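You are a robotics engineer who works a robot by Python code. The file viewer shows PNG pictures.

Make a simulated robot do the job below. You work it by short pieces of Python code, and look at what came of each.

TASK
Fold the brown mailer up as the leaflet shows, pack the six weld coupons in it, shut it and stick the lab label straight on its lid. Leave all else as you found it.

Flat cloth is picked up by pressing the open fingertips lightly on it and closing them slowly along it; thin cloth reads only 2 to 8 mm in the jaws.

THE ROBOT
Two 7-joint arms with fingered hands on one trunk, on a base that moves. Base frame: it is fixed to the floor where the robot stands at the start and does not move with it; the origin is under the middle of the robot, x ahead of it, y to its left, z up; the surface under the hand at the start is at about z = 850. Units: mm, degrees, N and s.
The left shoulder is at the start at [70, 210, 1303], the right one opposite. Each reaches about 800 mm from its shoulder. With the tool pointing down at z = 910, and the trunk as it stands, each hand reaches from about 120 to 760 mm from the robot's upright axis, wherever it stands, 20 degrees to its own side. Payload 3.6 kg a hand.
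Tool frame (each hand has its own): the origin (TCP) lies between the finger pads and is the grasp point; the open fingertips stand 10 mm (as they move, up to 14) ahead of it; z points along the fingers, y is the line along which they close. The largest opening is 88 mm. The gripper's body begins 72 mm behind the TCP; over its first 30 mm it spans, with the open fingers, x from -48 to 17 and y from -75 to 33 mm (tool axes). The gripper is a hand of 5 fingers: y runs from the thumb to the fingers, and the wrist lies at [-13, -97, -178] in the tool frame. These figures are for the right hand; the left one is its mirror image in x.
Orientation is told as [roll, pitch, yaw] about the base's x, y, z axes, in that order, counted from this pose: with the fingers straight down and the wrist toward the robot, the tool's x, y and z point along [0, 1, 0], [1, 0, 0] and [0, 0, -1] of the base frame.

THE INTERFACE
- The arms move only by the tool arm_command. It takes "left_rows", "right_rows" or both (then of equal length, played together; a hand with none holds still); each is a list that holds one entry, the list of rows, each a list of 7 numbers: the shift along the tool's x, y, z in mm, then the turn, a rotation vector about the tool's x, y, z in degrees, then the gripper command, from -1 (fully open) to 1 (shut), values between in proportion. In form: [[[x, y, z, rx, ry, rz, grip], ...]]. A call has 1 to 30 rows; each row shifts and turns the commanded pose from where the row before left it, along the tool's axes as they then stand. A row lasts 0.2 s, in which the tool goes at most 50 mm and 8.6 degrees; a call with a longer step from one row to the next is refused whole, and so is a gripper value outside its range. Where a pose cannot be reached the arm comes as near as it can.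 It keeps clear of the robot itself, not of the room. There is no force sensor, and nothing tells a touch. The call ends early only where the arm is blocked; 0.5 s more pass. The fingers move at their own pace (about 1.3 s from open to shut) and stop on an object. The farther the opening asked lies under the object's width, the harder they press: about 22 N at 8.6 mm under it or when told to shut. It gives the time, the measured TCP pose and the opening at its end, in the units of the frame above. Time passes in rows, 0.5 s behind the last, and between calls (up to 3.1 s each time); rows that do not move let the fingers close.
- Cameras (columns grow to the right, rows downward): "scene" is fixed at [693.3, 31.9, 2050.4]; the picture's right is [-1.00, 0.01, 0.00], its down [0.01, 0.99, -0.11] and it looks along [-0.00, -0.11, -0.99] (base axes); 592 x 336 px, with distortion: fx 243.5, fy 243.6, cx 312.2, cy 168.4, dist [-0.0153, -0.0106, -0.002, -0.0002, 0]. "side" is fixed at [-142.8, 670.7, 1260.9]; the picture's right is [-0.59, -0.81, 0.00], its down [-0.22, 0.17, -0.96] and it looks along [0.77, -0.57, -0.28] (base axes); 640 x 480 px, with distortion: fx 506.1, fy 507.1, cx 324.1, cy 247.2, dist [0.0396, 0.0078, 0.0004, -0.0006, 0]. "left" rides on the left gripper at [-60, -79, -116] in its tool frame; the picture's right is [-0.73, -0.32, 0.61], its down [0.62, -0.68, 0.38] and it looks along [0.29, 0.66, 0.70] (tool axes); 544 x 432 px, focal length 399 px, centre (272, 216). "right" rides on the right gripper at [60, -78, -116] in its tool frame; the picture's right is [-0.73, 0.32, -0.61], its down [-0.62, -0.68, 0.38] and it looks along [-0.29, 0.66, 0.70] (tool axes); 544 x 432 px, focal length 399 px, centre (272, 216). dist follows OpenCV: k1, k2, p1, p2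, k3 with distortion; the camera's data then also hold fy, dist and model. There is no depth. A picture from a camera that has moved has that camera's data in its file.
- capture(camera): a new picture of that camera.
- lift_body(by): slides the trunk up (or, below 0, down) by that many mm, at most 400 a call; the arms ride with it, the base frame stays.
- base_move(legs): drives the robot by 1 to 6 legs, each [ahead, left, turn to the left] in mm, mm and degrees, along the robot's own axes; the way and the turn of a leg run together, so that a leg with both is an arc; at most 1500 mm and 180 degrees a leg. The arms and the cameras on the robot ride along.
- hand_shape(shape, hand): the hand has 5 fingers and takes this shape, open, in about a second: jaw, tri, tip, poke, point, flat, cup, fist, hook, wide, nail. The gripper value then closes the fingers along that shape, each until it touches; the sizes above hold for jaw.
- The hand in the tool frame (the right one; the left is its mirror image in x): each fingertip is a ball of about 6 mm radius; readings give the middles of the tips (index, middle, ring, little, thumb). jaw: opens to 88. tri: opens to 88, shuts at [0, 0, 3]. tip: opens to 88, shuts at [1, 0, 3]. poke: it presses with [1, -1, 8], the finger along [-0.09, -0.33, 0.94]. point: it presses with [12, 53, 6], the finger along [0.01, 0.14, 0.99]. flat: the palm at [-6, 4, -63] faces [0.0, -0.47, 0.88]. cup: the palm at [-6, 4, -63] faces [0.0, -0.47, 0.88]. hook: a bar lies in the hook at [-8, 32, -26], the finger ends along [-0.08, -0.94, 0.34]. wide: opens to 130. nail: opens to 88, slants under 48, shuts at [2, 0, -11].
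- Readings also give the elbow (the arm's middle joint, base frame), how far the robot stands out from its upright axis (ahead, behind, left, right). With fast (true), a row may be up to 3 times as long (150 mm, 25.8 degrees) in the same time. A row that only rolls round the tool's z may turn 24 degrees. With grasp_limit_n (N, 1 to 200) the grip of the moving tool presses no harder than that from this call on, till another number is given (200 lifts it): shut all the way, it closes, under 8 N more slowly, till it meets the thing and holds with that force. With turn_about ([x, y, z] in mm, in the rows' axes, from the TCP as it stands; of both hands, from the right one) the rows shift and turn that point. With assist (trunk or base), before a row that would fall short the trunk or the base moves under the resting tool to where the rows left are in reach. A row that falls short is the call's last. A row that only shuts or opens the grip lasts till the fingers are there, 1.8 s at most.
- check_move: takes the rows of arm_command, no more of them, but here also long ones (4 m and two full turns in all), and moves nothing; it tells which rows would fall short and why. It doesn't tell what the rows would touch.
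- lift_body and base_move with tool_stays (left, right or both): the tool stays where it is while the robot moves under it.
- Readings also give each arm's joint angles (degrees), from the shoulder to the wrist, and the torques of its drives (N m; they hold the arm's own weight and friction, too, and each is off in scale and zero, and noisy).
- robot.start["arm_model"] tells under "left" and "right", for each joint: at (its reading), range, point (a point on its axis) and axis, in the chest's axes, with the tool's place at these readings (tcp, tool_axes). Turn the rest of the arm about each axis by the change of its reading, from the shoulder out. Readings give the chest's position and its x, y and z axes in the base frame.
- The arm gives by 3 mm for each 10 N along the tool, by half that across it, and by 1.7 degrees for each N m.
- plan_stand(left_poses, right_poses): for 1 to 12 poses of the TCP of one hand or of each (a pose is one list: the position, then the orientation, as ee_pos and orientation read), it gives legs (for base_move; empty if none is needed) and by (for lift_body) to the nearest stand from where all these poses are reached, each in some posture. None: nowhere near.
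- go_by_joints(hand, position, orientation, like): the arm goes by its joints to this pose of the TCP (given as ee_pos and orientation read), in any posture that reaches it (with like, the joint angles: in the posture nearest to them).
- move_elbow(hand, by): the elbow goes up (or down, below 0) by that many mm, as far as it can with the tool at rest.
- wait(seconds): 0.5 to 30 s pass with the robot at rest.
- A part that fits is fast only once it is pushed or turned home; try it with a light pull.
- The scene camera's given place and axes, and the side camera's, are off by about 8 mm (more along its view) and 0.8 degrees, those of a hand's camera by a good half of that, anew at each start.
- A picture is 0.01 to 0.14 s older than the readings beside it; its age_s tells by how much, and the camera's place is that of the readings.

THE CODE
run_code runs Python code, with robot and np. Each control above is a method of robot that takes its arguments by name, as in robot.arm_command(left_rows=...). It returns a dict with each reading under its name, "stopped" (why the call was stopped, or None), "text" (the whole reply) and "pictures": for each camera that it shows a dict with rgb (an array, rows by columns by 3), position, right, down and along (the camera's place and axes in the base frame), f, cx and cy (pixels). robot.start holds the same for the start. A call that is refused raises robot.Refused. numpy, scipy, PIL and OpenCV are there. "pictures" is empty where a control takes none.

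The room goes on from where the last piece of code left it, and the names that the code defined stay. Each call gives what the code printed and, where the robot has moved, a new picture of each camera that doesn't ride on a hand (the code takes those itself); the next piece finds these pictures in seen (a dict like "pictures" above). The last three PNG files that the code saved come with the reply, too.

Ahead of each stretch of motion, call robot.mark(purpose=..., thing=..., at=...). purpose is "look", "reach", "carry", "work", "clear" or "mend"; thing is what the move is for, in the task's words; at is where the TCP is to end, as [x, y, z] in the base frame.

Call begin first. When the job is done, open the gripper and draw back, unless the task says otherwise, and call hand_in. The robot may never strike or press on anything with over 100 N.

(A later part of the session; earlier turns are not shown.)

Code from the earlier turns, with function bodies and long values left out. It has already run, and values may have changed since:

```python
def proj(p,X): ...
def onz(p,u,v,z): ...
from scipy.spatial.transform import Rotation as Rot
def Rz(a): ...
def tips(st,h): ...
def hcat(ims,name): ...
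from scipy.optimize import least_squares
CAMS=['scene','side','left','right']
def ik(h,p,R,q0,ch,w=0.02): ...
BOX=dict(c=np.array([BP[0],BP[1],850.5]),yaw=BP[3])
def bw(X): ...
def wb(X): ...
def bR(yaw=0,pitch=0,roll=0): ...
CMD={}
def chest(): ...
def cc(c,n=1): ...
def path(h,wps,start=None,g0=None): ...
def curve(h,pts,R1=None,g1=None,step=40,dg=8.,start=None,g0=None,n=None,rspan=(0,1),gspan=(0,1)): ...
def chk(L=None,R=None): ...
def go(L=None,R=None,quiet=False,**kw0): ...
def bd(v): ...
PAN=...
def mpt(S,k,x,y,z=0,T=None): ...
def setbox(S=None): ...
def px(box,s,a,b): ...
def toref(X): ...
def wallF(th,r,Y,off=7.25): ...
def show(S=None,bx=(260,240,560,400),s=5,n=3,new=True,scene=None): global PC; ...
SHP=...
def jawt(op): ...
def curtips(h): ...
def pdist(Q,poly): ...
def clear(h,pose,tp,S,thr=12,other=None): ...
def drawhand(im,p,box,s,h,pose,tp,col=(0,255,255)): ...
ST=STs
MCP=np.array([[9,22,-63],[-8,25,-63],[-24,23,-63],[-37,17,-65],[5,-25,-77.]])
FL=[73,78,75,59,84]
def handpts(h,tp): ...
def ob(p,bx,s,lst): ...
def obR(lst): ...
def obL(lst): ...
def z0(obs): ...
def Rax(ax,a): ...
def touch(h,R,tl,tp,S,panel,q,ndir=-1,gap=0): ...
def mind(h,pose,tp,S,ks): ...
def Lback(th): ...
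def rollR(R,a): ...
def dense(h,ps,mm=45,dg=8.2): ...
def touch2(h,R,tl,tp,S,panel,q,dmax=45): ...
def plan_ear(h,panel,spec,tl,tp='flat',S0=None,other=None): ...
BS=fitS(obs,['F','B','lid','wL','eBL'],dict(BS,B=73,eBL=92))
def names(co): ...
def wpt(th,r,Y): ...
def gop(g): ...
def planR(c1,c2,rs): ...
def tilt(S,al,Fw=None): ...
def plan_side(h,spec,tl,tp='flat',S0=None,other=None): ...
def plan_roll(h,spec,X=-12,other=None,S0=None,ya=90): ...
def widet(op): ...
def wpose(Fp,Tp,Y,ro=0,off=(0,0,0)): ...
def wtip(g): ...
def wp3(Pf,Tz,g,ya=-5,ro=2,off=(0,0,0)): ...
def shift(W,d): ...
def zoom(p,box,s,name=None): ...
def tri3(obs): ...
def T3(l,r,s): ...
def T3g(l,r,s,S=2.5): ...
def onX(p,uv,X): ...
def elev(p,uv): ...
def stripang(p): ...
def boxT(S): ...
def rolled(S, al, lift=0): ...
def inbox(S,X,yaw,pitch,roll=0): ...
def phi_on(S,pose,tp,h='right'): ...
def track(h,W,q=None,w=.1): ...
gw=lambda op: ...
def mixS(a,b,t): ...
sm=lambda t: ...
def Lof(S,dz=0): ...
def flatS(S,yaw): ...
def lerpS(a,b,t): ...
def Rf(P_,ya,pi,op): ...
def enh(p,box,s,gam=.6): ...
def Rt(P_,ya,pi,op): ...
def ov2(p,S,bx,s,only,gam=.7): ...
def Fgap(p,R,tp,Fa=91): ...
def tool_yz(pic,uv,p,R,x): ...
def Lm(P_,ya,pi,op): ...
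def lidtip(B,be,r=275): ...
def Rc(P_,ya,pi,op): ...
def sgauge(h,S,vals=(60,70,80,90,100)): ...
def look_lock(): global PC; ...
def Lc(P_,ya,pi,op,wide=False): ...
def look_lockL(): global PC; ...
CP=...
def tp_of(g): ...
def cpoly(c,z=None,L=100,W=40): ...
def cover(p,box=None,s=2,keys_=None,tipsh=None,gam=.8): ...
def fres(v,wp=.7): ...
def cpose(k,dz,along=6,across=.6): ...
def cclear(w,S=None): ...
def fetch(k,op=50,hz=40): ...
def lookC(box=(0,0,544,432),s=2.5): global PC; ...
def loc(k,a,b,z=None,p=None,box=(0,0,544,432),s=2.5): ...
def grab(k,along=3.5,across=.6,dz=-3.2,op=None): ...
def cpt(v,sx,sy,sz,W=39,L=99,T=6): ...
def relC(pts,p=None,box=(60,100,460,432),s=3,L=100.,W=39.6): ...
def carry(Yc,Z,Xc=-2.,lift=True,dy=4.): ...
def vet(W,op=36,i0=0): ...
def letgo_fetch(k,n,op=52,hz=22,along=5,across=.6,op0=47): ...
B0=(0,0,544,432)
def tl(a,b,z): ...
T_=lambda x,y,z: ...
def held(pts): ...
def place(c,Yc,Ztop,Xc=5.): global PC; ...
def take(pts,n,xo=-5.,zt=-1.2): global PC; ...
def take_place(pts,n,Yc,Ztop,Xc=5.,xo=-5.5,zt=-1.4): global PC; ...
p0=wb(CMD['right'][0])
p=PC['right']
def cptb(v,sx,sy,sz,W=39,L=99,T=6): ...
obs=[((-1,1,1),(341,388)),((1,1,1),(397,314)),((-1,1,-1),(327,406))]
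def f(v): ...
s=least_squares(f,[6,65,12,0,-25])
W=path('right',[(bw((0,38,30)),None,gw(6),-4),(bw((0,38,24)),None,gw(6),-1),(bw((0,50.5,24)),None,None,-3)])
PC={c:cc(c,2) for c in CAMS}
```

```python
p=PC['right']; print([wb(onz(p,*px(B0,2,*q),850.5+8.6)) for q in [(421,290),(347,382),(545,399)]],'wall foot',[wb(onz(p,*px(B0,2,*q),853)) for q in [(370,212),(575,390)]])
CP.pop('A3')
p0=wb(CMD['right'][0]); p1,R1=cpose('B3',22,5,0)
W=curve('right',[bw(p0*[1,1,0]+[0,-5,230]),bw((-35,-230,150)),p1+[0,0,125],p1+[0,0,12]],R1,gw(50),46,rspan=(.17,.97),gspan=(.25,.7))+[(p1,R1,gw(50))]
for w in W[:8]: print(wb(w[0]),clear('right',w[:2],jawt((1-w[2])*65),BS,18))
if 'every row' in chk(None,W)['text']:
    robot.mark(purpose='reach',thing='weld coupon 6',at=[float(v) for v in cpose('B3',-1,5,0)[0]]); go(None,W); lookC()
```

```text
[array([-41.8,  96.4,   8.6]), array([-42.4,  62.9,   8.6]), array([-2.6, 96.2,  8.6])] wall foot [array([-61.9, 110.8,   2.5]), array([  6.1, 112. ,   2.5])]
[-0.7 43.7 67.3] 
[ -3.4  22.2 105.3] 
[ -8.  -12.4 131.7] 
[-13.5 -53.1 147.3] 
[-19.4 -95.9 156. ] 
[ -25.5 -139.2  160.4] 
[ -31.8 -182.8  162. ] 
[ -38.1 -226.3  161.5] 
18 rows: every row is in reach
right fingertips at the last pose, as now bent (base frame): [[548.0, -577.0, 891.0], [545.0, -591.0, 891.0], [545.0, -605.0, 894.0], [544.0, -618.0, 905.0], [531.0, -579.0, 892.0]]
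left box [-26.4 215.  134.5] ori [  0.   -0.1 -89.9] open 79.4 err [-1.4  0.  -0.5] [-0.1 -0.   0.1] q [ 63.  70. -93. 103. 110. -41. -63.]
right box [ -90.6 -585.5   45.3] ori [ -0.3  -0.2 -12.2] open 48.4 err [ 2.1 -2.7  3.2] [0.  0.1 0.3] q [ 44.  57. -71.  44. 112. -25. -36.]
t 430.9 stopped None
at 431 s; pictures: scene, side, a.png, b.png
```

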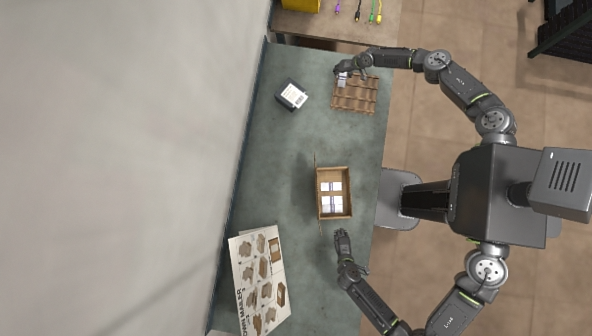

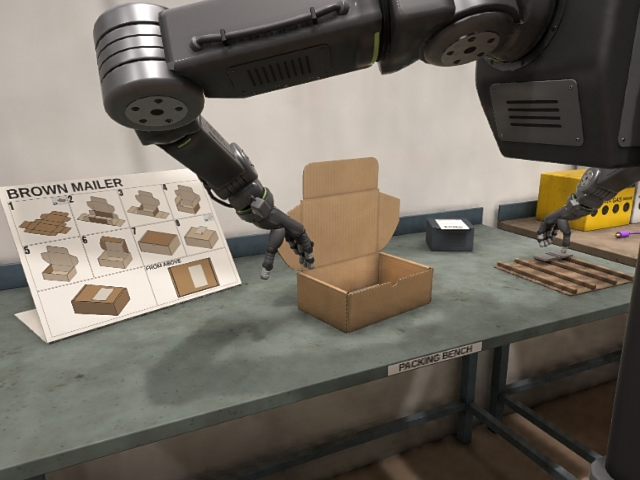

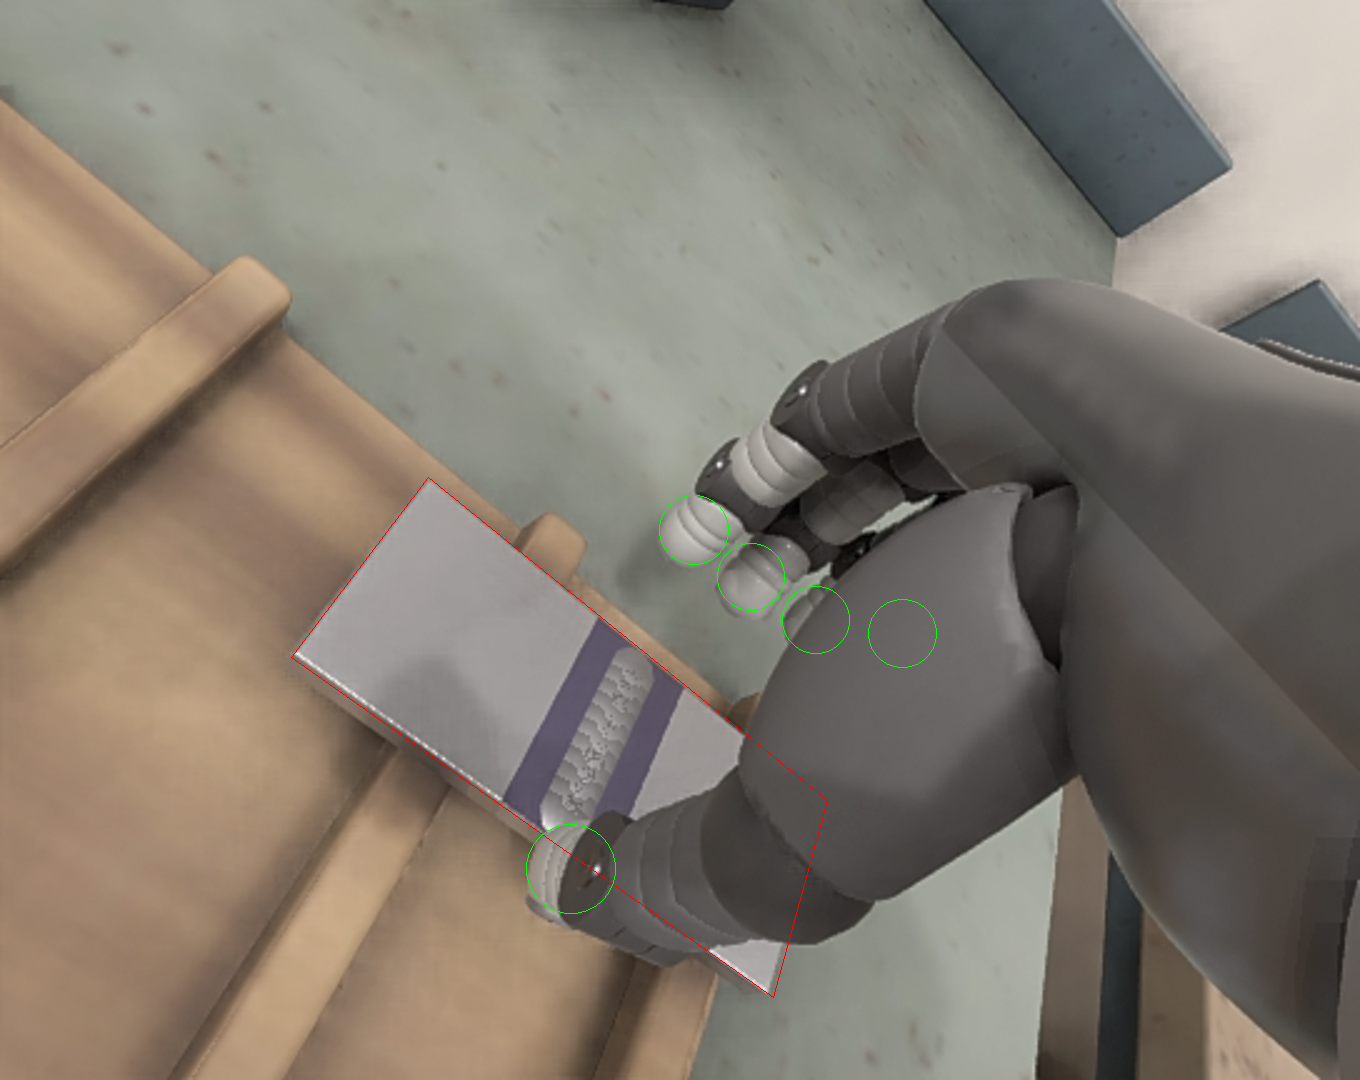

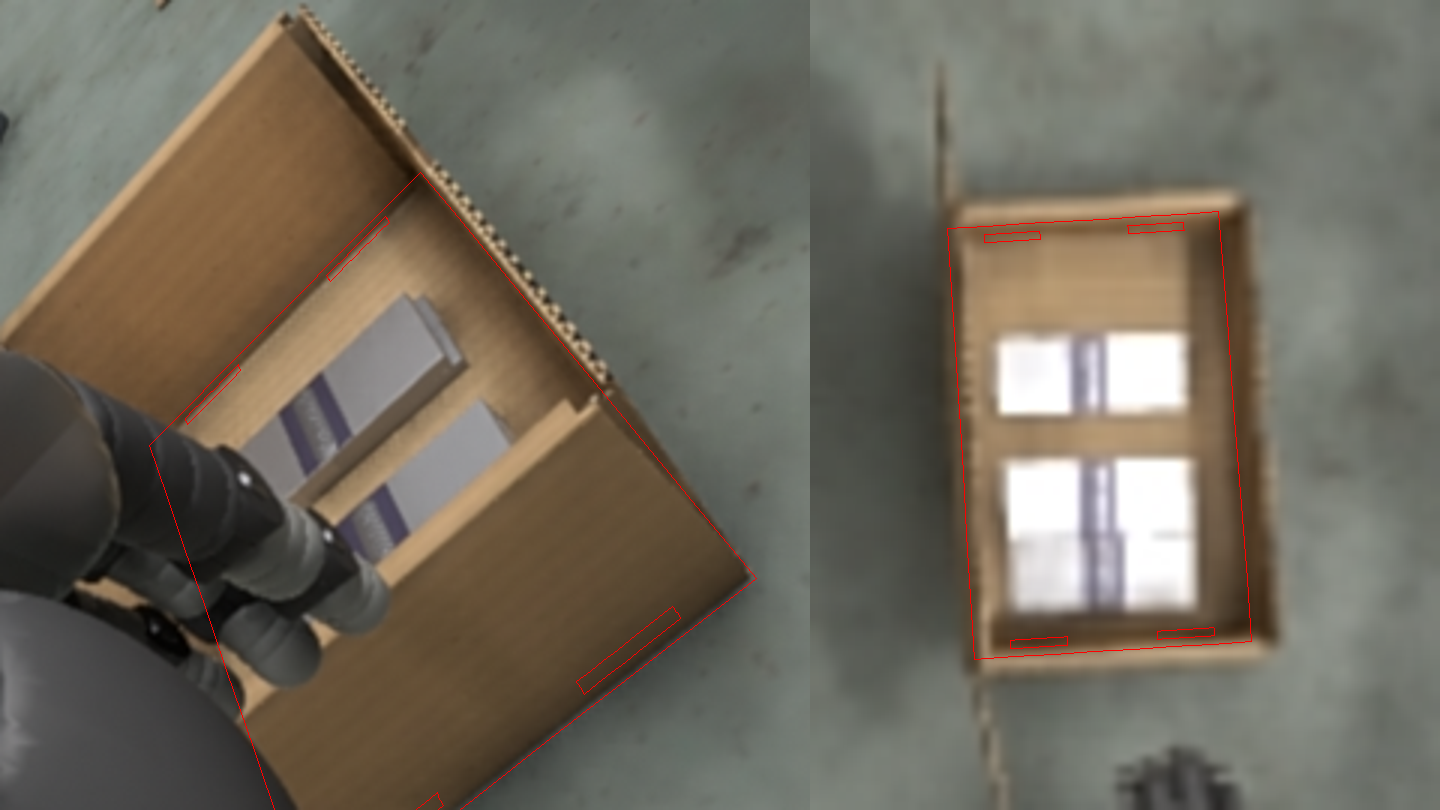

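```python
take([(1,1,429,480),(-1,1,295,654),(-1,-1,771,993)],6,xo=-5,zt=-2.8)
```

```text
world [ 535.8 -584.4  874.1   -9.8] tool [-4.1 -2.5 21.7] res [ 0.1 -0.3  0.   0.2 -0.1 -0. ]
[ 537.1 -579.8  869.4] [ 2.7 -2.9  1.3] 35.6
left box [-26.4 214.9 134.5] ori [  0.   -0.1 -89.9] open 79.4 err [-1.4 -0.1 -0.5] [-0.1 -0.   0.1] q [ 63.  70. -93. 103. 110. -41. -63.]
right box [ -93.6 -583.8   30.9] ori [ -0.3  -0.1 -12.2] open 35.3 err [ 1.4 -2.3  1.3] [0.  0.2 0.3] q [ 42.  55. -68.  42. 114. -25. -40.]
t 434.3 stopped None
at 434 s; pictures: scene, side, a.png
```

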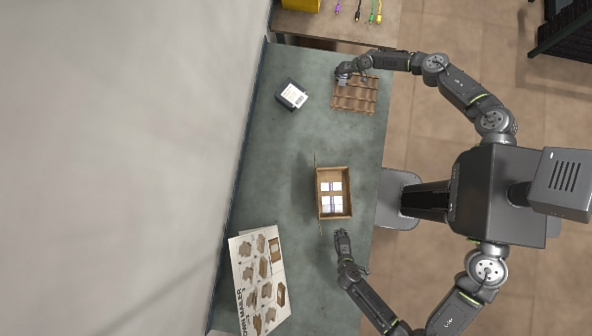

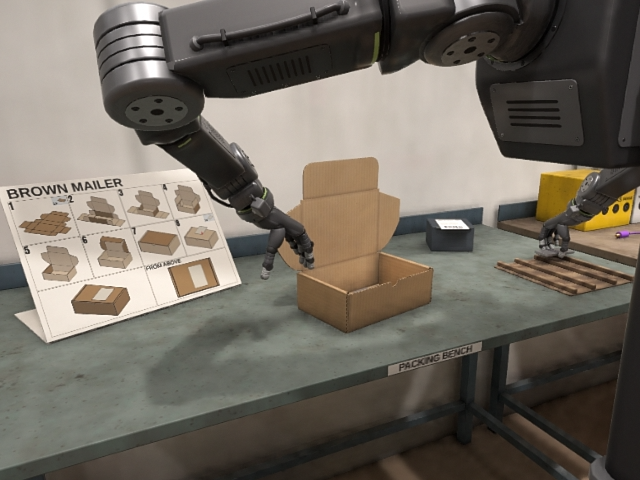

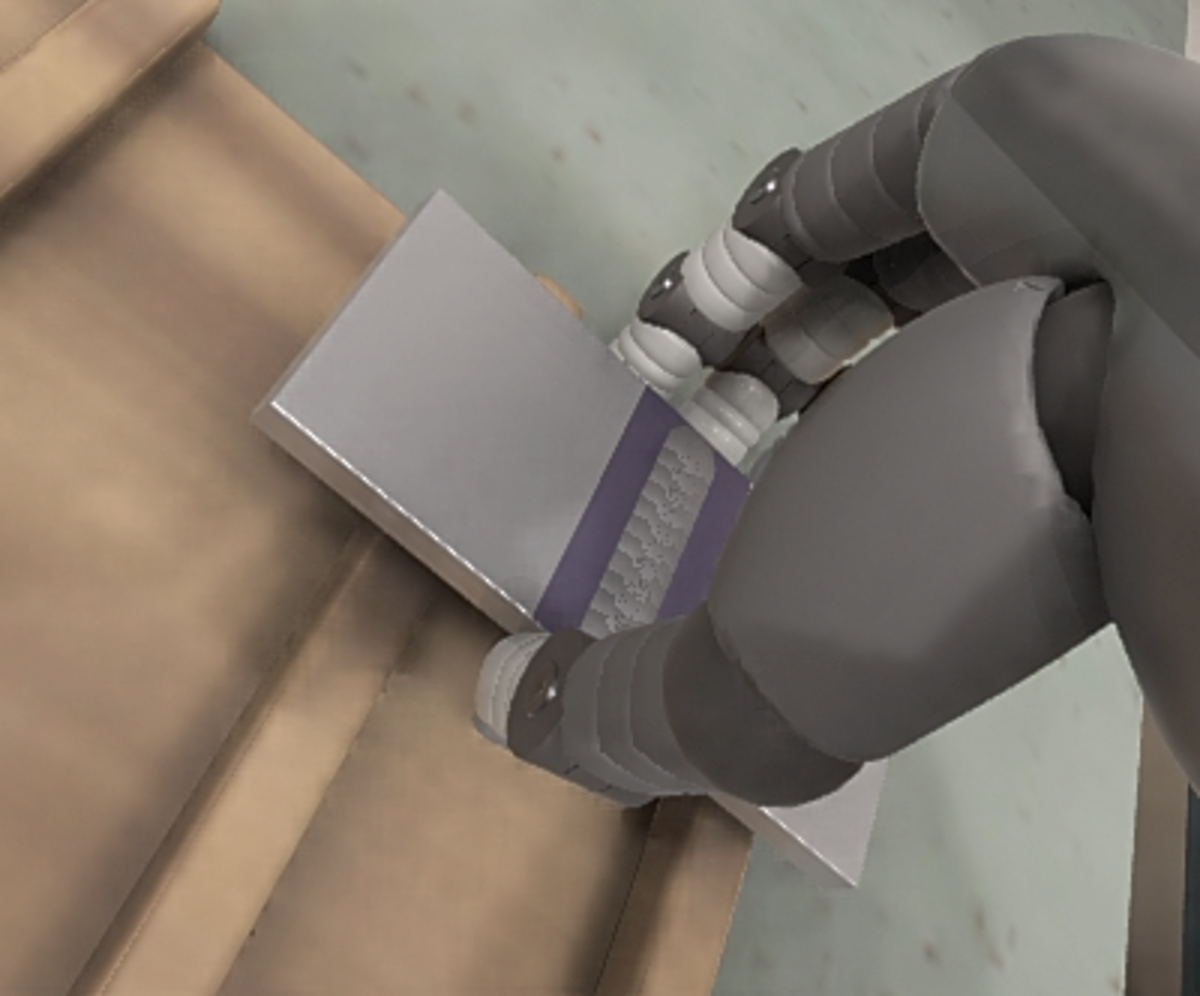

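```python
c=held([(1,1,441,189),(-1,1,271,402),(-1,-1,858,885)])
place(c,-31.5,17,Xc=7)
```

```text
world [ 535.4 -585.7  883.   -12.5] tool [-6.6  0.6 -1.5] res [-0.6  1.8 -0.2 -1.4  0.9 -0.1]
coupon (17, 'B', 16)
[  0.7 -30.6  24.5] base:middle2 13,index2 13,thumb2 14
[  0.7 -30.6  20.5] base:middle2 9,index2 9,thumb2 10 | table:middle2 11,index2 12,thumb2 12
19 rows: every row is in reach
right fingertips at the last pose, as now bent (base frame): [[600.0, -1.0, 869.0], [614.0, 0.0, 868.0], [628.0, 0.0, 872.0], [642.0, -2.0, 882.0], [608.0, -50.0, 870.0]]
left box [-25.9 216.7 134. ] ori [  0.   -0.2 -89.9] open 79.4 err [-0.9  1.7 -1. ] [-0.2 -0.   0.1] q [ 63.  70. -93. 103. 110. -40. -63.]
right box [ -0.2 -33.2  19.8] ori [ 0.2  0.2 90.1] open 35.4 err [-0.9 -2.6 -0.7] [-0.2  0.2  0.1] q [ 53.   7. -81.  44. 101. -56. -83.]
t 439.3 stopped None
[[  4.9  24.    2.9]
 [-10.3  24.2   2.8]
 [-23.1  24.3   1. ]
 [-36.1  20.7 -10.1]
 [ -0.6 -25.3   1.6]]
at 439 s; pictures: scene, side, a.png
```

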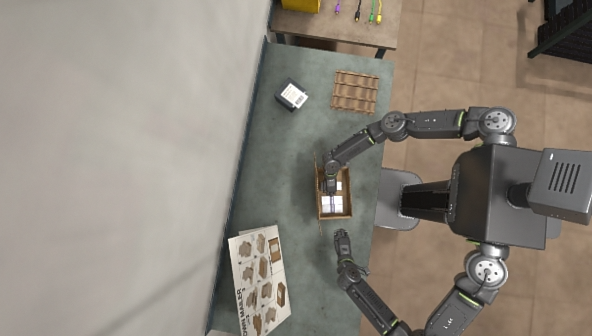

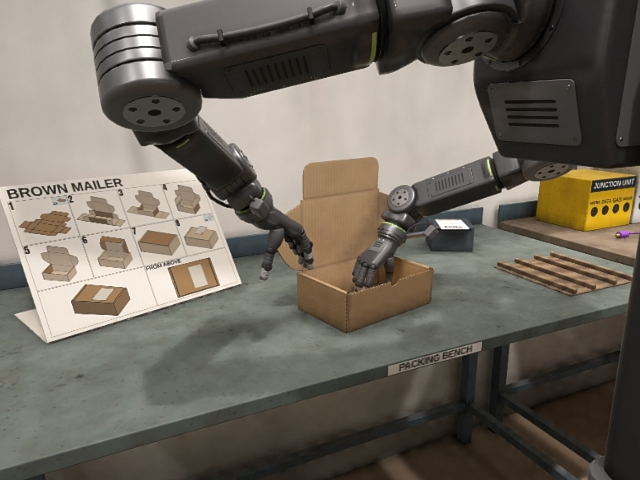

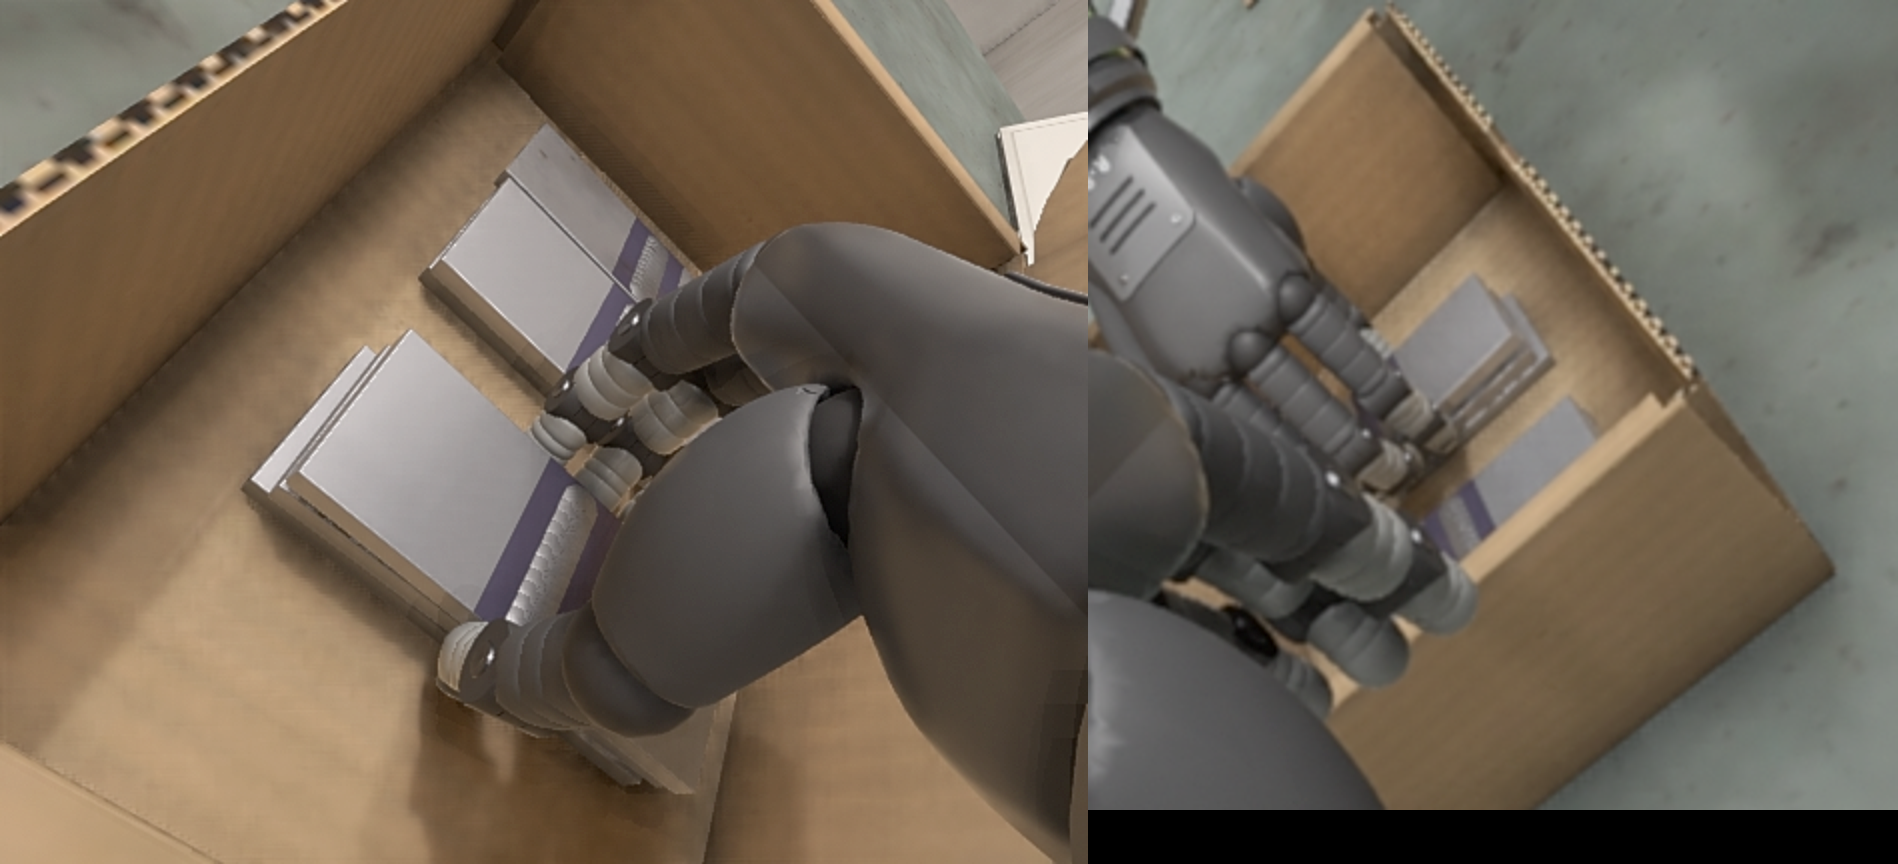

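```python
for k,v in PAN.items(): print(k,v)
print(SHP.keys(),MCP,FL); print(chest()); print(ST['left_elbow'] if 'left_elbow' in ST else list(ST))
```

```text
base (None, None, None, [(-75.5, -118.0), (75.5, -118.0), (75.5, 118.0), (-75.5, 118.0)])
F ('base', (-75.5, 0), (0, 1), [(-75.5, 115), (-153.0, 115), (-153.0, 10), (-143, 0), (-153.0, -10), (-153.0, -115), (-75.5, -115)])
B ('base', (75.5, 0), (0, -1), [(75.5, 115), (153.0, 115), (153.0, -115), (75.5, -115)])
lid ('B', (153.0, 0), (0, -1), [(153.0, 106), (302, 106), (302, -106), (153.0, -106)])
tuck ('lid', (301, 0), (0, -1), [(301, 101), (352, 101), (366, 95), (372, 80), (372, -80), (366, -95), (352, -101), (301, -101)])
eFL ('F', (0, 115), (1, 0), [(-78.5, 115), (-151, 115), (-148.5, 162.5), (-135.7, 186.7), (-82, 186.7), (-78.5, 183)])
eBL ('B', (0, 115), (1, 0), [(78.5, 115), (151, 115), (148.5, 162.5), (135.7, 186.7), (82, 186.7), (78.5, 183)])
wL ('lid', (0, 106), (1, 0), [(156.5, 106), (160, 122), (172, 140), (193, 159), (219, 175.3), (271.5, 175.3), (295, 106)])
oL ('base', (0, 118.0), (1, 0), [(-77, 118.0), (77, 118.0), (77, 196), (-77, 196)])
sL ('oL', (0, 196), (1, 0), [(-73, 196), (73, 196), (73, 203), (-73, 203)])
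iL ('sL', (0, 203), (1, 0), [(-73, 203), (73, 203), (70.6, 278.5), (54, 278.5), (53, 281.5), (27, 281.5), (26, 278.5), (-26, 278.5), (-27, 281.5), (-53, 281.5), (-54, 278.5), (-70.6, 278.5)])
eFR ('F', (0, -115), (-1, 0), [(-78.5, -115), (-151, -115), (-148.5, -162.5), (-135.7, -186.7), (-82, -186.7), (-78.5, -183)])
eBR ('B', (0, -115), (-1, 0), [(78.5, -115), (151, -115), (148.5, -162.5), (135.7, -186.7), (82, -186.7), (78.5, -183)])
wR ('lid', (0, -106), (-1, 0), [(156.5, -106), (160, -122), (172, -140), (193, -159), (219, -175.3), (271.5, -175.3), (295, -106)])
oR ('base', (0, -118.0), (-1, 0), [(-77, -118.0), (77, -118.0), (77, -196), (-77, -196)])
sR ('oR', (0, -196), (-1, 0), [(-73, -196), (73, -196), (73, -203), (-73, -203)])
iR ('sR', (0, -203), (-1, 0), [(-73, -203), (73, -203), (70.6, -278.5), (54, -278.5), (53, -281.5), (27, -281.5), (26, -278.5), (-26, -278.5), (-27, -281.5), (-53, -281.5), (-54, -278.5), (-70.6, -278.5)])
dict_keys(['jaw', 'shut', 'flat', 'nail']) [[  9.  22. -63.]
 [ -8.  25. -63.]
 [-24.  23. -63.]
 [-37.  17. -65.]
 [  5. -25. -77.]] [73, 78, 75, 59, 84]
(array([ 110.5,   46.8, 1356.3]), array([[ 1. ,  0.2,  0. ],
       [-0.2,  1. ,  0. ],
       [-0. , -0. ,  1. ]]))
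[379.8, 491.6, 1296.4]
at 439 s; pictures: none, as the robot has not moved
```

```python
def Sx(**kw): return dict(BS,**kw)
def tuckpose(th,t,rel,beta,e=50,Y=-30):
    S=Sx(lid=th+0.5,tuck=t); P_=mpt(S,'tuck',301+e,Y,0)
    R=bR(0,-(th+t+rel))@Rot.from_euler('y',beta,degrees=True).as_matrix()
    return S,P_-R@np.array([0,0,3.]),R
print(bR(0,-30)@[0,0,1],(bR(0,0)@Rot.from_euler('y',30,degrees=True).as_matrix())@[0,0,1])
q0=np.array(ST['right_joint angles'])
for beta in (0,20,40):
    q=q0.copy(); print('beta',beta)
    for th,t,rel in [(0,0,25),(0,25,15),(0,50,5),(0,75,-8),(0,100,-20)]:
        S,p,R=tuckpose(th,t,rel,beta)
        for i in range(3): q,e,mg=ik('right',p,R,q,chest(),.1)
        print(th,t,wb(p),q.round(),round(e,1),round(mg),clear('right',(p,R),jawt(3),S,8))
```

```text
[ 0.5  0.  -0.9] [-0.   0.5 -0.9]
beta 0
0 0 [ 74.9 -30.  279.5] [ 27.  -5. -34. 103. -13. -70.  23.] 0.1 11 tuck:little2 -4,ring2 -2,index2 -0
0 25 [ 53.1 -30.  274.4] [ 17.   1. -38. 110. -25. -54.  33.] 0.0 24 tuck:little2 -2,ring2 -1,index2 -0
0 50 [ 35.4 -30.  260.6] [  6.   2. -37. 108. -51. -32.  51.] 0.0 25 tuck:ring2 -0,index2 0,middle2 0
0 75 [ 25.1 -30.  240.9] [ 10.  12. -49. 100. -88. -37.  95.] 0.0 35 tuck:index2 0,middle2 0,ring2 1
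0 100 [ 24.  -30.  218.6] [  18.   14.  -61.   85. -109.  -55.  123.] 0.0 26 tuck:index2 -0,middle2 -0,thumb2 1
beta 20
0 0 [ 75.  -31.  279.3] [ 23.  -3. -23. 104.  11. -62.  17.] 0.0 19 tuck:index2 -1,thumb2 0,middle2 1
0 25 [ 53.2 -31.  274.2] [ 14.   3. -27. 110.   7. -41.  18.] 0.0 26 tuck:index2 -0,middle2 1,thumb2 1
0 50 [ 35.6 -31.  260.5] [  5.   5. -28. 108.   2. -16.  16.] 0.0 28 tuck:index2 0,middle2 0,ring2 1
0 75 [ 25.3 -31.  240.8] [  1.   5. -28. 100.   0.   7.  13.] 0.0 28 tuck:ring2 -1,middle2 -0,index2 0
0 100 [ 24.2 -31.  218.6] [  4.   4. -28.  85.   0.  32.   9.] 0.0 27 tuck:ring2 -2,middle2 -1,index2 0
beta 40
0 0 [ 75.2 -31.9 278.8] [ 24.   3. -20.  98.  39. -51.  13.] 0.0 26 tuck:index2 -2,thumb2 0,middle2 2
0 25 [ 53.6 -31.9 273.8] [ 16.   9. -24. 102.  47. -32.   1.] 0.0 32 tuck:index2 -1,thumb2 1,middle2 1
0 50 [ 36.  -31.9 260.2] [  9.   7. -22. 100.  85. -21. -48.] 0.0 30 tuck:index2 -0,middle2 1,thumb2 1
0 75 [ 25.8 -31.9 240.6] [  3.  -4. -10.  91. 111. -37. -91.] 0.0 19 tuck:ring2 -2,middle2 -1,little2 0
0 100 [ 24.7 -31.9 218.5] [   6.   -8.   -5.   76.  127.  -54. -118.] 0.0 15 tuck:ring2 -4,little2 -3,middle2 -2
at 439 s; pictures: none, as the robot has not moved
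```

```python
def lidax(th):
    c,s=np.cos(np.radians(th)),np.sin(np.radians(th)); return np.array([c,0,s]),np.array([-s,0,c])   # outer normal, along lid
HINGE=np.array([75.5+77.5*np.cos(np.radians(89.5)),0,1.25+77.5])
def wingpose(h,th,phi,s=95,d=45,gam=27,dl=25,op=48,roll=None,gap=0):
    sg=1 if h=='left' else -1; n,sv=lidax(th); Yv=np.array([0,sg,0.]); f=np.radians(phi)
    w=np.cos(f)*Yv-np.sin(f)*n; m=np.cos(f)*n+np.sin(f)*Yv
    T=HINGE+s*sv+106*Yv+d*w+(7.25+gap)*m
    n2,sv2=lidax(th if roll is None else roll); g=np.radians(gam); D=np.radians(dl)
    y=np.cos(g)*n2-np.sin(g)*Yv; z=-np.sin(g)*n2-np.cos(g)*Yv; z=np.cos(D)*z-np.sin(D)*sv2; x=np.cross(y,z)
    R=Rz(BOX['yaw'])@np.c_[x,y,z]; tp=jawt(op)[4]*[-sg,1,1]
    return bw(T)-R@tp,R
def ftips(h,pose,op):
    tp=jawt(op)*([-1,1,1] if h=='left' else 1); return np.array([wb(pose[0]+pose[1]@x) for x in tp])
for h in ('left','right'):
  for dl in (15,35):
    q=np.array(ST[h+'_joint angles']); print(h,dl)
    for th,phi in [(0,0),(0,45),(0,95),(25,95),(48,95)]:
        S=Sx(lid=th+.5,tuck=60,wL=phi,wR=phi); p,R=wingpose(h,th,phi,dl=dl)
        for i in range(3): q,e,mg=ik(h,p,R,q,chest(),.1)
        print(th,phi,wb(p),q.round(),round(e,1),round(mg),clear(h,(p,R),jawt(48),S,8))
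print(ftips('left',wingpose('left',0,95),48))
```

```text
left 15
0 0 [111.4 138.8 174.2] [ 43.  38. -52.  44. 148. -64. -28.] 0.1 16 wL:thumb1 -5,thumb2 -5
0 45 [ 77.5 130.8 174.2] [ 32.  41. -42.  60. 140. -58. -22.] 0.0 23 wL:thumb2 -0,thumb1 7
0 95 [ 58.7  97.1 174.2] [ 27.  39. -38.  69. 133. -52. -17.] 0.0 29 lid:index2 -0,middle2 2,ring2 5 | wL:thumb2 0
25 95 [ 20.   97.1 157.9] [ 12.  36. -23.  79. 128. -50. -42.] 0.0 31 lid:index2 -0,middle2 2,ring2 5 | wL:thumb2 -0
48 95 [ -6.5  97.1 129.7] [  4.  28. -12.  79. 126. -56. -70.] 0.0 25 lid:index2 -0,middle2 2,ring2 5 | wL:thumb2 -0
left 35
0 0 [111.3 138.6 174.8] [ 50.  49. -68.  65. 141. -44. -23.] 0.0 23 wL:thumb1 -6,thumb2 -6,thumb0 8
0 45 [ 77.3 130.5 174.8] [ 43.  53. -63.  77. 134. -39. -17.] 0.0 30 wL:thumb2 -0,thumb1 5
0 95 [ 58.6  96.9 174.8] [ 42.  52. -62.  83. 127. -33.  -9.] 0.0 37 lid:index2 -1,middle2 3,ring2 8 | wL:thumb2 0
25 95 [ 19.6  96.9 158.4] [ 17.  52. -43.  97. 122. -20. -35.] 0.0 42 lid:index2 -1,middle2 3,ring2 8 | wL:thumb2 -0
48 95 [ -7.   96.9 130. ] [ -5.  34. -17.  97. 121. -28. -73.] 0.0 43 lid:index2 -1,middle2 3,ring2 8 | wL:thumb2 -0
right 15
0 0 [ 111.4 -138.8  174.2] [ 60.   8. -51.  11. 129. -76. -32.] 52.2 5 wR:thumb1 -5,thumb2 -5
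0 45 [  77.5 -130.8  174.2] [ 59.   9. -50.  11. 128. -80. -33.] 30.4 1 wR:thumb2 -0,thumb1 7
0 95 [ 58.7 -97.1 174.2] [ 58.   6. -50.  12. 128. -81. -33.] 13.4 0 lid:index2 -0,middle2 2,ring2 5 | wR:thumb2 0
25 95 [ 20.  -97.1 157.9] [ 45.  15. -46.  35. 132. -75. -54.] 0.2 6 lid:index2 -0,middle2 2,ring2 5 | wR:thumb2 -0
48 95 [ -6.5 -97.1 129.7] [ 38.  17. -43.  40. 136. -76. -80.] 0.2 5 lid:index2 -0,middle2 2,ring2 5 | wR:thumb2 -0
right 35
0 0 [ 111.3 -138.6  174.8] [ 65.   7. -58.  11. 123. -72. -38.] 25.4 9 wR:thumb1 -6,thumb2 -6,thumb0 8
0 45 [  77.3 -130.5  174.8] [ 63.   8. -58.  14. 123. -75. -38.] 2.9 6 wR:thumb2 -0,thumb1 5
0 95 [ 58.6 -96.9 174.8] [ 56.  17. -60.  41. 121. -65. -25.] 0.1 16 lid:index2 -1,middle2 3,ring2 8 | wR:thumb2 0
25 95 [ 19.6 -96.9 158.4] [ 38.  28. -49.  67. 119. -50. -44.] 0.0 31 lid:index2 -1,middle2 3,ring2 8 | wR:thumb2 -0
48 95 [ -7.  -96.9 130. ] [ 23.  25. -34.  71. 121. -51. -76.] 0.0 30 lid:index2 -1,middle2 3,ring2 8 | wR:thumb2 -0
[[ 82.9  79.8 178.1]
 [ 85.9  84.4 165.1]
 [ 89.8  92.1 153.7]
 [ 97.6 107.8 147.5]
 [ 30.7 109.3 173.8]]
at 439 s; pictures: none, as the robot has not moved
```

```python
h='right'
for dz in (0,-80):
  ch=chest(); ch=(ch[0]+[0,0,dz],ch[1])
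  for dl,gam in ((45,27),(58,27),(58,15)):
    q=np.array(ST[h+'_joint angles']); print(dz,dl,gam)
    for th,phi,s_,gap in [(0,0,75,12),(0,45,80,0),(0,95,95,0),(48,95,95,0)]:
        S=Sx(lid=th+.5,tuck=60,wL=phi,wR=phi); p,R=wingpose(h,th,phi,s=s_,dl=dl,gam=gam,gap=gap)
        for i in range(3): q,e,mg=ik(h,p,R,q,ch,.1)
        print('  ',th,phi,wb(p),q.round(),round(e,1),round(mg),clear(h,(p,R),jawt(48),S,8))
```

```text
0 45 27
   0 0 [ 123.2 -138.4  155.1] [ 65.   6. -61.  11. 119. -65. -41.] 23.7 9 wR:thumb1 6,thumb2 6
   0 45 [  77.2 -130.3  160.1] [ 60.  16. -63.  34. 118. -64. -32.] 0.1 17 wR:thumb2 -0,thumb1 3
   0 95 [ 58.5 -96.7 175.1] [ 57.  22. -65.  54. 114. -56. -19.] 0.0 25 lid:index2 -1,middle2 4 | wR:thumb2 0
   48 95 [ -7.3 -96.7 130.1] [ 18.  27. -34.  81. 115. -39. -75.] 0.0 42 lid:index2 -1,middle2 4 | wR:thumb2 -0
0 58 27
   0 0 [ 123.  -138.1  155.4] [ 68.   4. -66.  13. 114. -61. -42.] 4.1 11 wR:thumb1 5,thumb2 5
   0 45 [  77.1 -130.   160.4] [ 61.  24. -70.  53. 108. -52. -21.] 0.0 29 wR:thumb2 -0,thumb1 1
   0 95 [ 58.3 -96.4 175.4] [ 61.  27. -73.  66. 103. -48.  -9.] 0.0 33 lid:index2 -1,palm 3,middle2 4 | tuck:palm 6,index0 6 | wR:thumb2 0,index0 7,palm 7
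   48 95 [ -7.6 -96.4 130.1] [ 50.  44. -94.  91.  65.  18.  -3.] 0.0 53 lid:index2 -1,palm 3,middle2 4 | tuck:palm 6,index0 6 | wR:thumb2 -0,index0 7,palm 7
0 58 15
   0 0 [ 125.1 -144.1  155.4] [ 63.  17. -72.  40. 109. -46. -18.] 0.0 35 wR:thumb1 3,thumb2 3,thumb0 7
   0 45 [  79.2 -136.   160.4] [ 61.  30. -76.  65. 102. -40.  -2.] 0.0 41 wR:thumb1 -1,thumb2 -1
   0 95 [  60.4 -102.4  175.4] [ 62.  32. -79.  75.  93. -37.  12.] 0.0 44 lid:index2 4,middle2 8 | wR:thumb2 0,thumb1 7
   48 95 [  -6.2 -102.4  131.7] [ 38.  43. -80.  91.  68.  20.  -5.] 0.0 53 lid:index2 4,middle2 8 | wR:thumb2 -0,thumb1 7
-80 45 27
   0 0 [ 123.2 -138.4  155.1] [ 73.   6. -63.  12. 120. -73. -35.] 6.0 8 wR:thumb1 6,thumb2 6
   0 45 [  77.2 -130.3  160.1] [ 65.  25. -67.  52. 118. -62. -17.] 0.0 19 wR:thumb2 -0,thumb1 3
   0 95 [ 58.5 -96.7 175.1] [ 64.  28. -68.  66. 115. -57.  -7.] 0.0 24 lid:index2 -1,middle2 4 | wR:thumb2 0
   48 95 [ -7.3 -96.7 130.1] [ 25.  37. -41.  96. 112. -31. -57.] 0.0 48 lid:index2 -1,middle2 4 | wR:thumb2 -0
-80 58 27
   0 0 [ 123.  -138.1  155.4] [ 72.  17. -72.  38. 113. -61. -23.] 0.0 20 wR:thumb1 5,thumb2 5
   0 45 [  77.1 -130.   160.4] [ 69.  29. -75.  64. 109. -54. -10.] 0.0 27 wR:thumb2 -0,thumb1 1
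   0 95 [ 58.3 -96.4 175.4] [ 70.  31. -77.  75. 105. -50.   1.] 0.0 31 lid:index2 -1,palm 3,middle2 4 | tuck:palm 6,index0 6 | wR:thumb2 0,index0 7,palm 7
   48 95 [ -7.6 -96.4 130.1] [ 42.  49. -72. 105.  82.  -1. -22.] 0.0 39 lid:index2 -1,palm 3,middle2 4 | tuck:palm 6,index0 6 | wR:thumb2 -0,index0 7,palm 7
-80 58 15
   0 0 [ 125.1 -144.1  155.4] [ 70.  25. -75.  54. 106. -48.  -3.] 0.0 33 wR:thumb1 3,thumb2 3,thumb0 7
   0 45 [  79.2 -136.   160.4] [ 69.  35. -78.  74. 100. -44.   9.] 0.0 37 wR:thumb1 -1,thumb2 -1
   0 95 [  60.4 -102.4  175.4] [ 70.  36. -80.  84.  92. -42.  22.] 0.0 39 lid:index2 4,middle2 8 | wR:thumb2 0,thumb1 7
   48 95 [  -6.2 -102.4  131.7] [ 47.  50. -82. 106. 102.  16. -32.] 0.0 38 lid:index2 4,middle2 8 | wR:thumb2 -0,thumb1 7
at 439 s; pictures: none, as the robot has not moved
```

```python
p0=wb(CMD['right'][0])
W0=path('right',[(None,None,gw(47),-1),(bw(p0+[0,0,10]),None,None,-1),(bw(p0*[1,1,0]+[0,0,60]),None,None,-1)])
S_,pT,RT=tuckpose(0,1,22,8,e=50); pT=pT-bd([0.5,-2,1.5])
pre=pT+bd([-6,0,34])
WR=curve('right',[bw((-5,-33,150)),bw((-40,-35,290)),bw((10,-32,345)),pre],RT,gw(34),36,start=W0[-1][:2],g0=W0[-1][2],rspan=(.12,.85))
pLs,RLs=wingpose('left',0,11,s=88,dl=40,gam=24,gap=20)
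WL=curve('left',[bw((30,275,160)),bw((135,240,175)),pLs],RLs,gw(48),32,rspan=(0,.8))
for h,W in (('right',WR),('left',WL)):
    for w in W: print(h,wb(w[0]),clear(h,w[:2],jawt((1-w[2])*65),BS,20))
r=chk(WL,WR)
print(track('right',WR)[-1],track('left',WL)[-1])
```

```text
right [ -0.9 -31.1  79.6] 
right [ -3.  -31.6  99.2] 
right [ -5.2 -31.9 118.7] 
right [ -7.4 -32.3 138.3] 
right [ -9.3 -32.6 157.8] 
right [-10.9 -32.8 177.5] 
right [-12.  -33.  197.1] 
right [-12.3 -33.1 216.8] 
right [-11.5 -33.1 236.4] 
right [ -9.4 -33.1 256. ] 
right [ -5.4 -32.9 275.2] 
right [  1.7 -32.5 293.6] 
right [ 13.1 -31.8 309.4] 
right [ 30.  -30.7 319.1] 
right [ 49.5 -29.5 319.2] tuck:middle2 20
right [ 67.6 -28.4 312. ] tuck:thumb2 19,middle2 19,ring2 19
left [-12.7 226.2 140.1] 
left [  1.4 235.1 145.1] 
left [ 16.9 241.2 150. ] 
left [ 33.5 244.3 154.5] 
left [ 50.4 244.1 158.6] 
left [ 67.1 240.6 162.1] 
left [ 82.8 233.8 165.1] 
left [ 96.8 223.7 167.4] 
left [108.3 210.8 168.9] 
left [116.8 195.6 169.6] 
left [121.9 179.  169.6] 
left [123.7 161.7 169. ] 
left [122.8 144.3 168. ] wL:thumb1 17,thumb2 17
16 rows: every row is in reach
left fingertips at the last pose, as now bent (base frame): [[761.0, 135.0, 1021.0], [765.0, 143.0, 1011.0], [770.0, 153.0, 1002.0], [777.0, 172.0, 1002.0], [677.0, 172.0, 1018.0]]
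right fingertips at the last pose, as now bent (base frame): [[697.0, -12.0, 1171.0], [698.0, -28.0, 1169.0], [699.0, -41.0, 1169.0], [693.0, -55.0, 1176.0], [652.0, -20.0, 1152.0]]
(array([ 60.,  22., -68., 107.,  15., -70.,  66.]), np.float64(0.1), 11) (array([ 49.,  49., -65.,  67., 131., -40., -16.]), np.float64(0.0), 33)
at 439 s; pictures: scene, side
```

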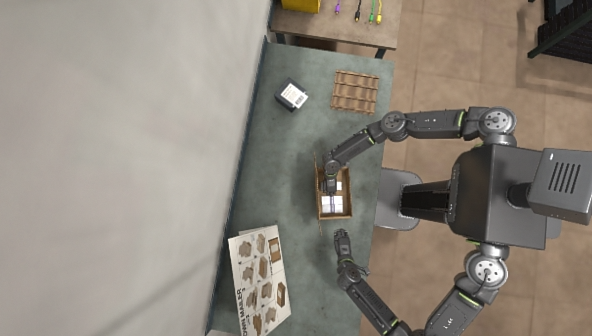

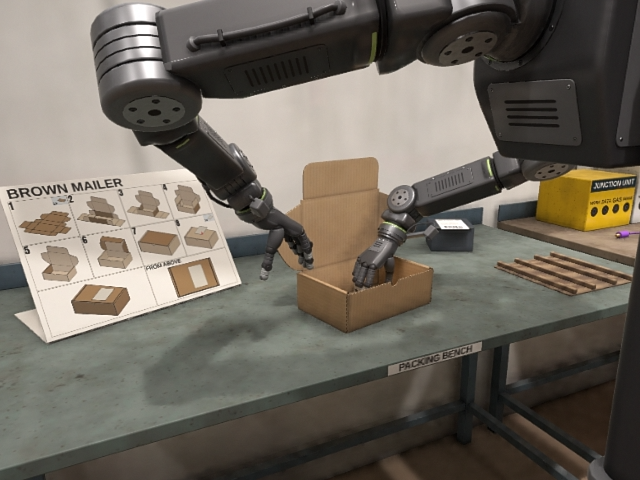

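```python
WR2=WR+path('right',[(pT,None,gw(30),-2)],start=WR[-1][:2],g0=WR[-1][2])
print([clear('right',w[:2],jawt(30),BS,12) for w in WR2[-2:]])
robot.mark(purpose='clear',thing='weld coupon 6',at=[float(v) for v in W0[-1][0]]); go(None,W0,quiet=True)
if 'every row' in chk(WL,WR2)['text']:
    robot.mark(purpose='reach',thing="mailer's tuck flap and left wing",at=[float(v) for v in pT]); go(WL,WR2)
    show(BS,(250,90,530,350),4,scene=(290,130,400,260))
```

```text
['tuck:index2 11,ring2 11,middle2 12', 'tuck:little2 11,thumb2 12']
18 rows: every row is in reach
left fingertips at the last pose, as now bent (base frame): [[761.0, 135.0, 1021.0], [765.0, 143.0, 1011.0], [770.0, 153.0, 1002.0], [777.0, 172.0, 1002.0], [677.0, 172.0, 1018.0]]
right fingertips at the last pose, as now bent (base frame): [[707.0, -12.0, 1138.0], [709.0, -27.0, 1136.0], [710.0, -40.0, 1137.0], [709.0, -55.0, 1146.0], [653.0, -20.0, 1114.0]]
left box [121.5 143.6 169.5] ori [-50.    0.  -23.8] open 47.5 err [-1.2 -0.7  1.5] [ 0.  -0.   0.2] q [ 53.  51. -73.  68. 138. -37. -20.]
right box [ 74.4 -30.7 278.8] ori [  8.  -22.8   0.5] open 31.0 err [ 0.7 -2.3  0.8] [-0.   0.2  0.5] q [ 54.  21. -67. 104.  11. -66.  64.]
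t 446.2 stopped None
at 446 s; pictures: scene, side, a.png, b.png, c.png
```

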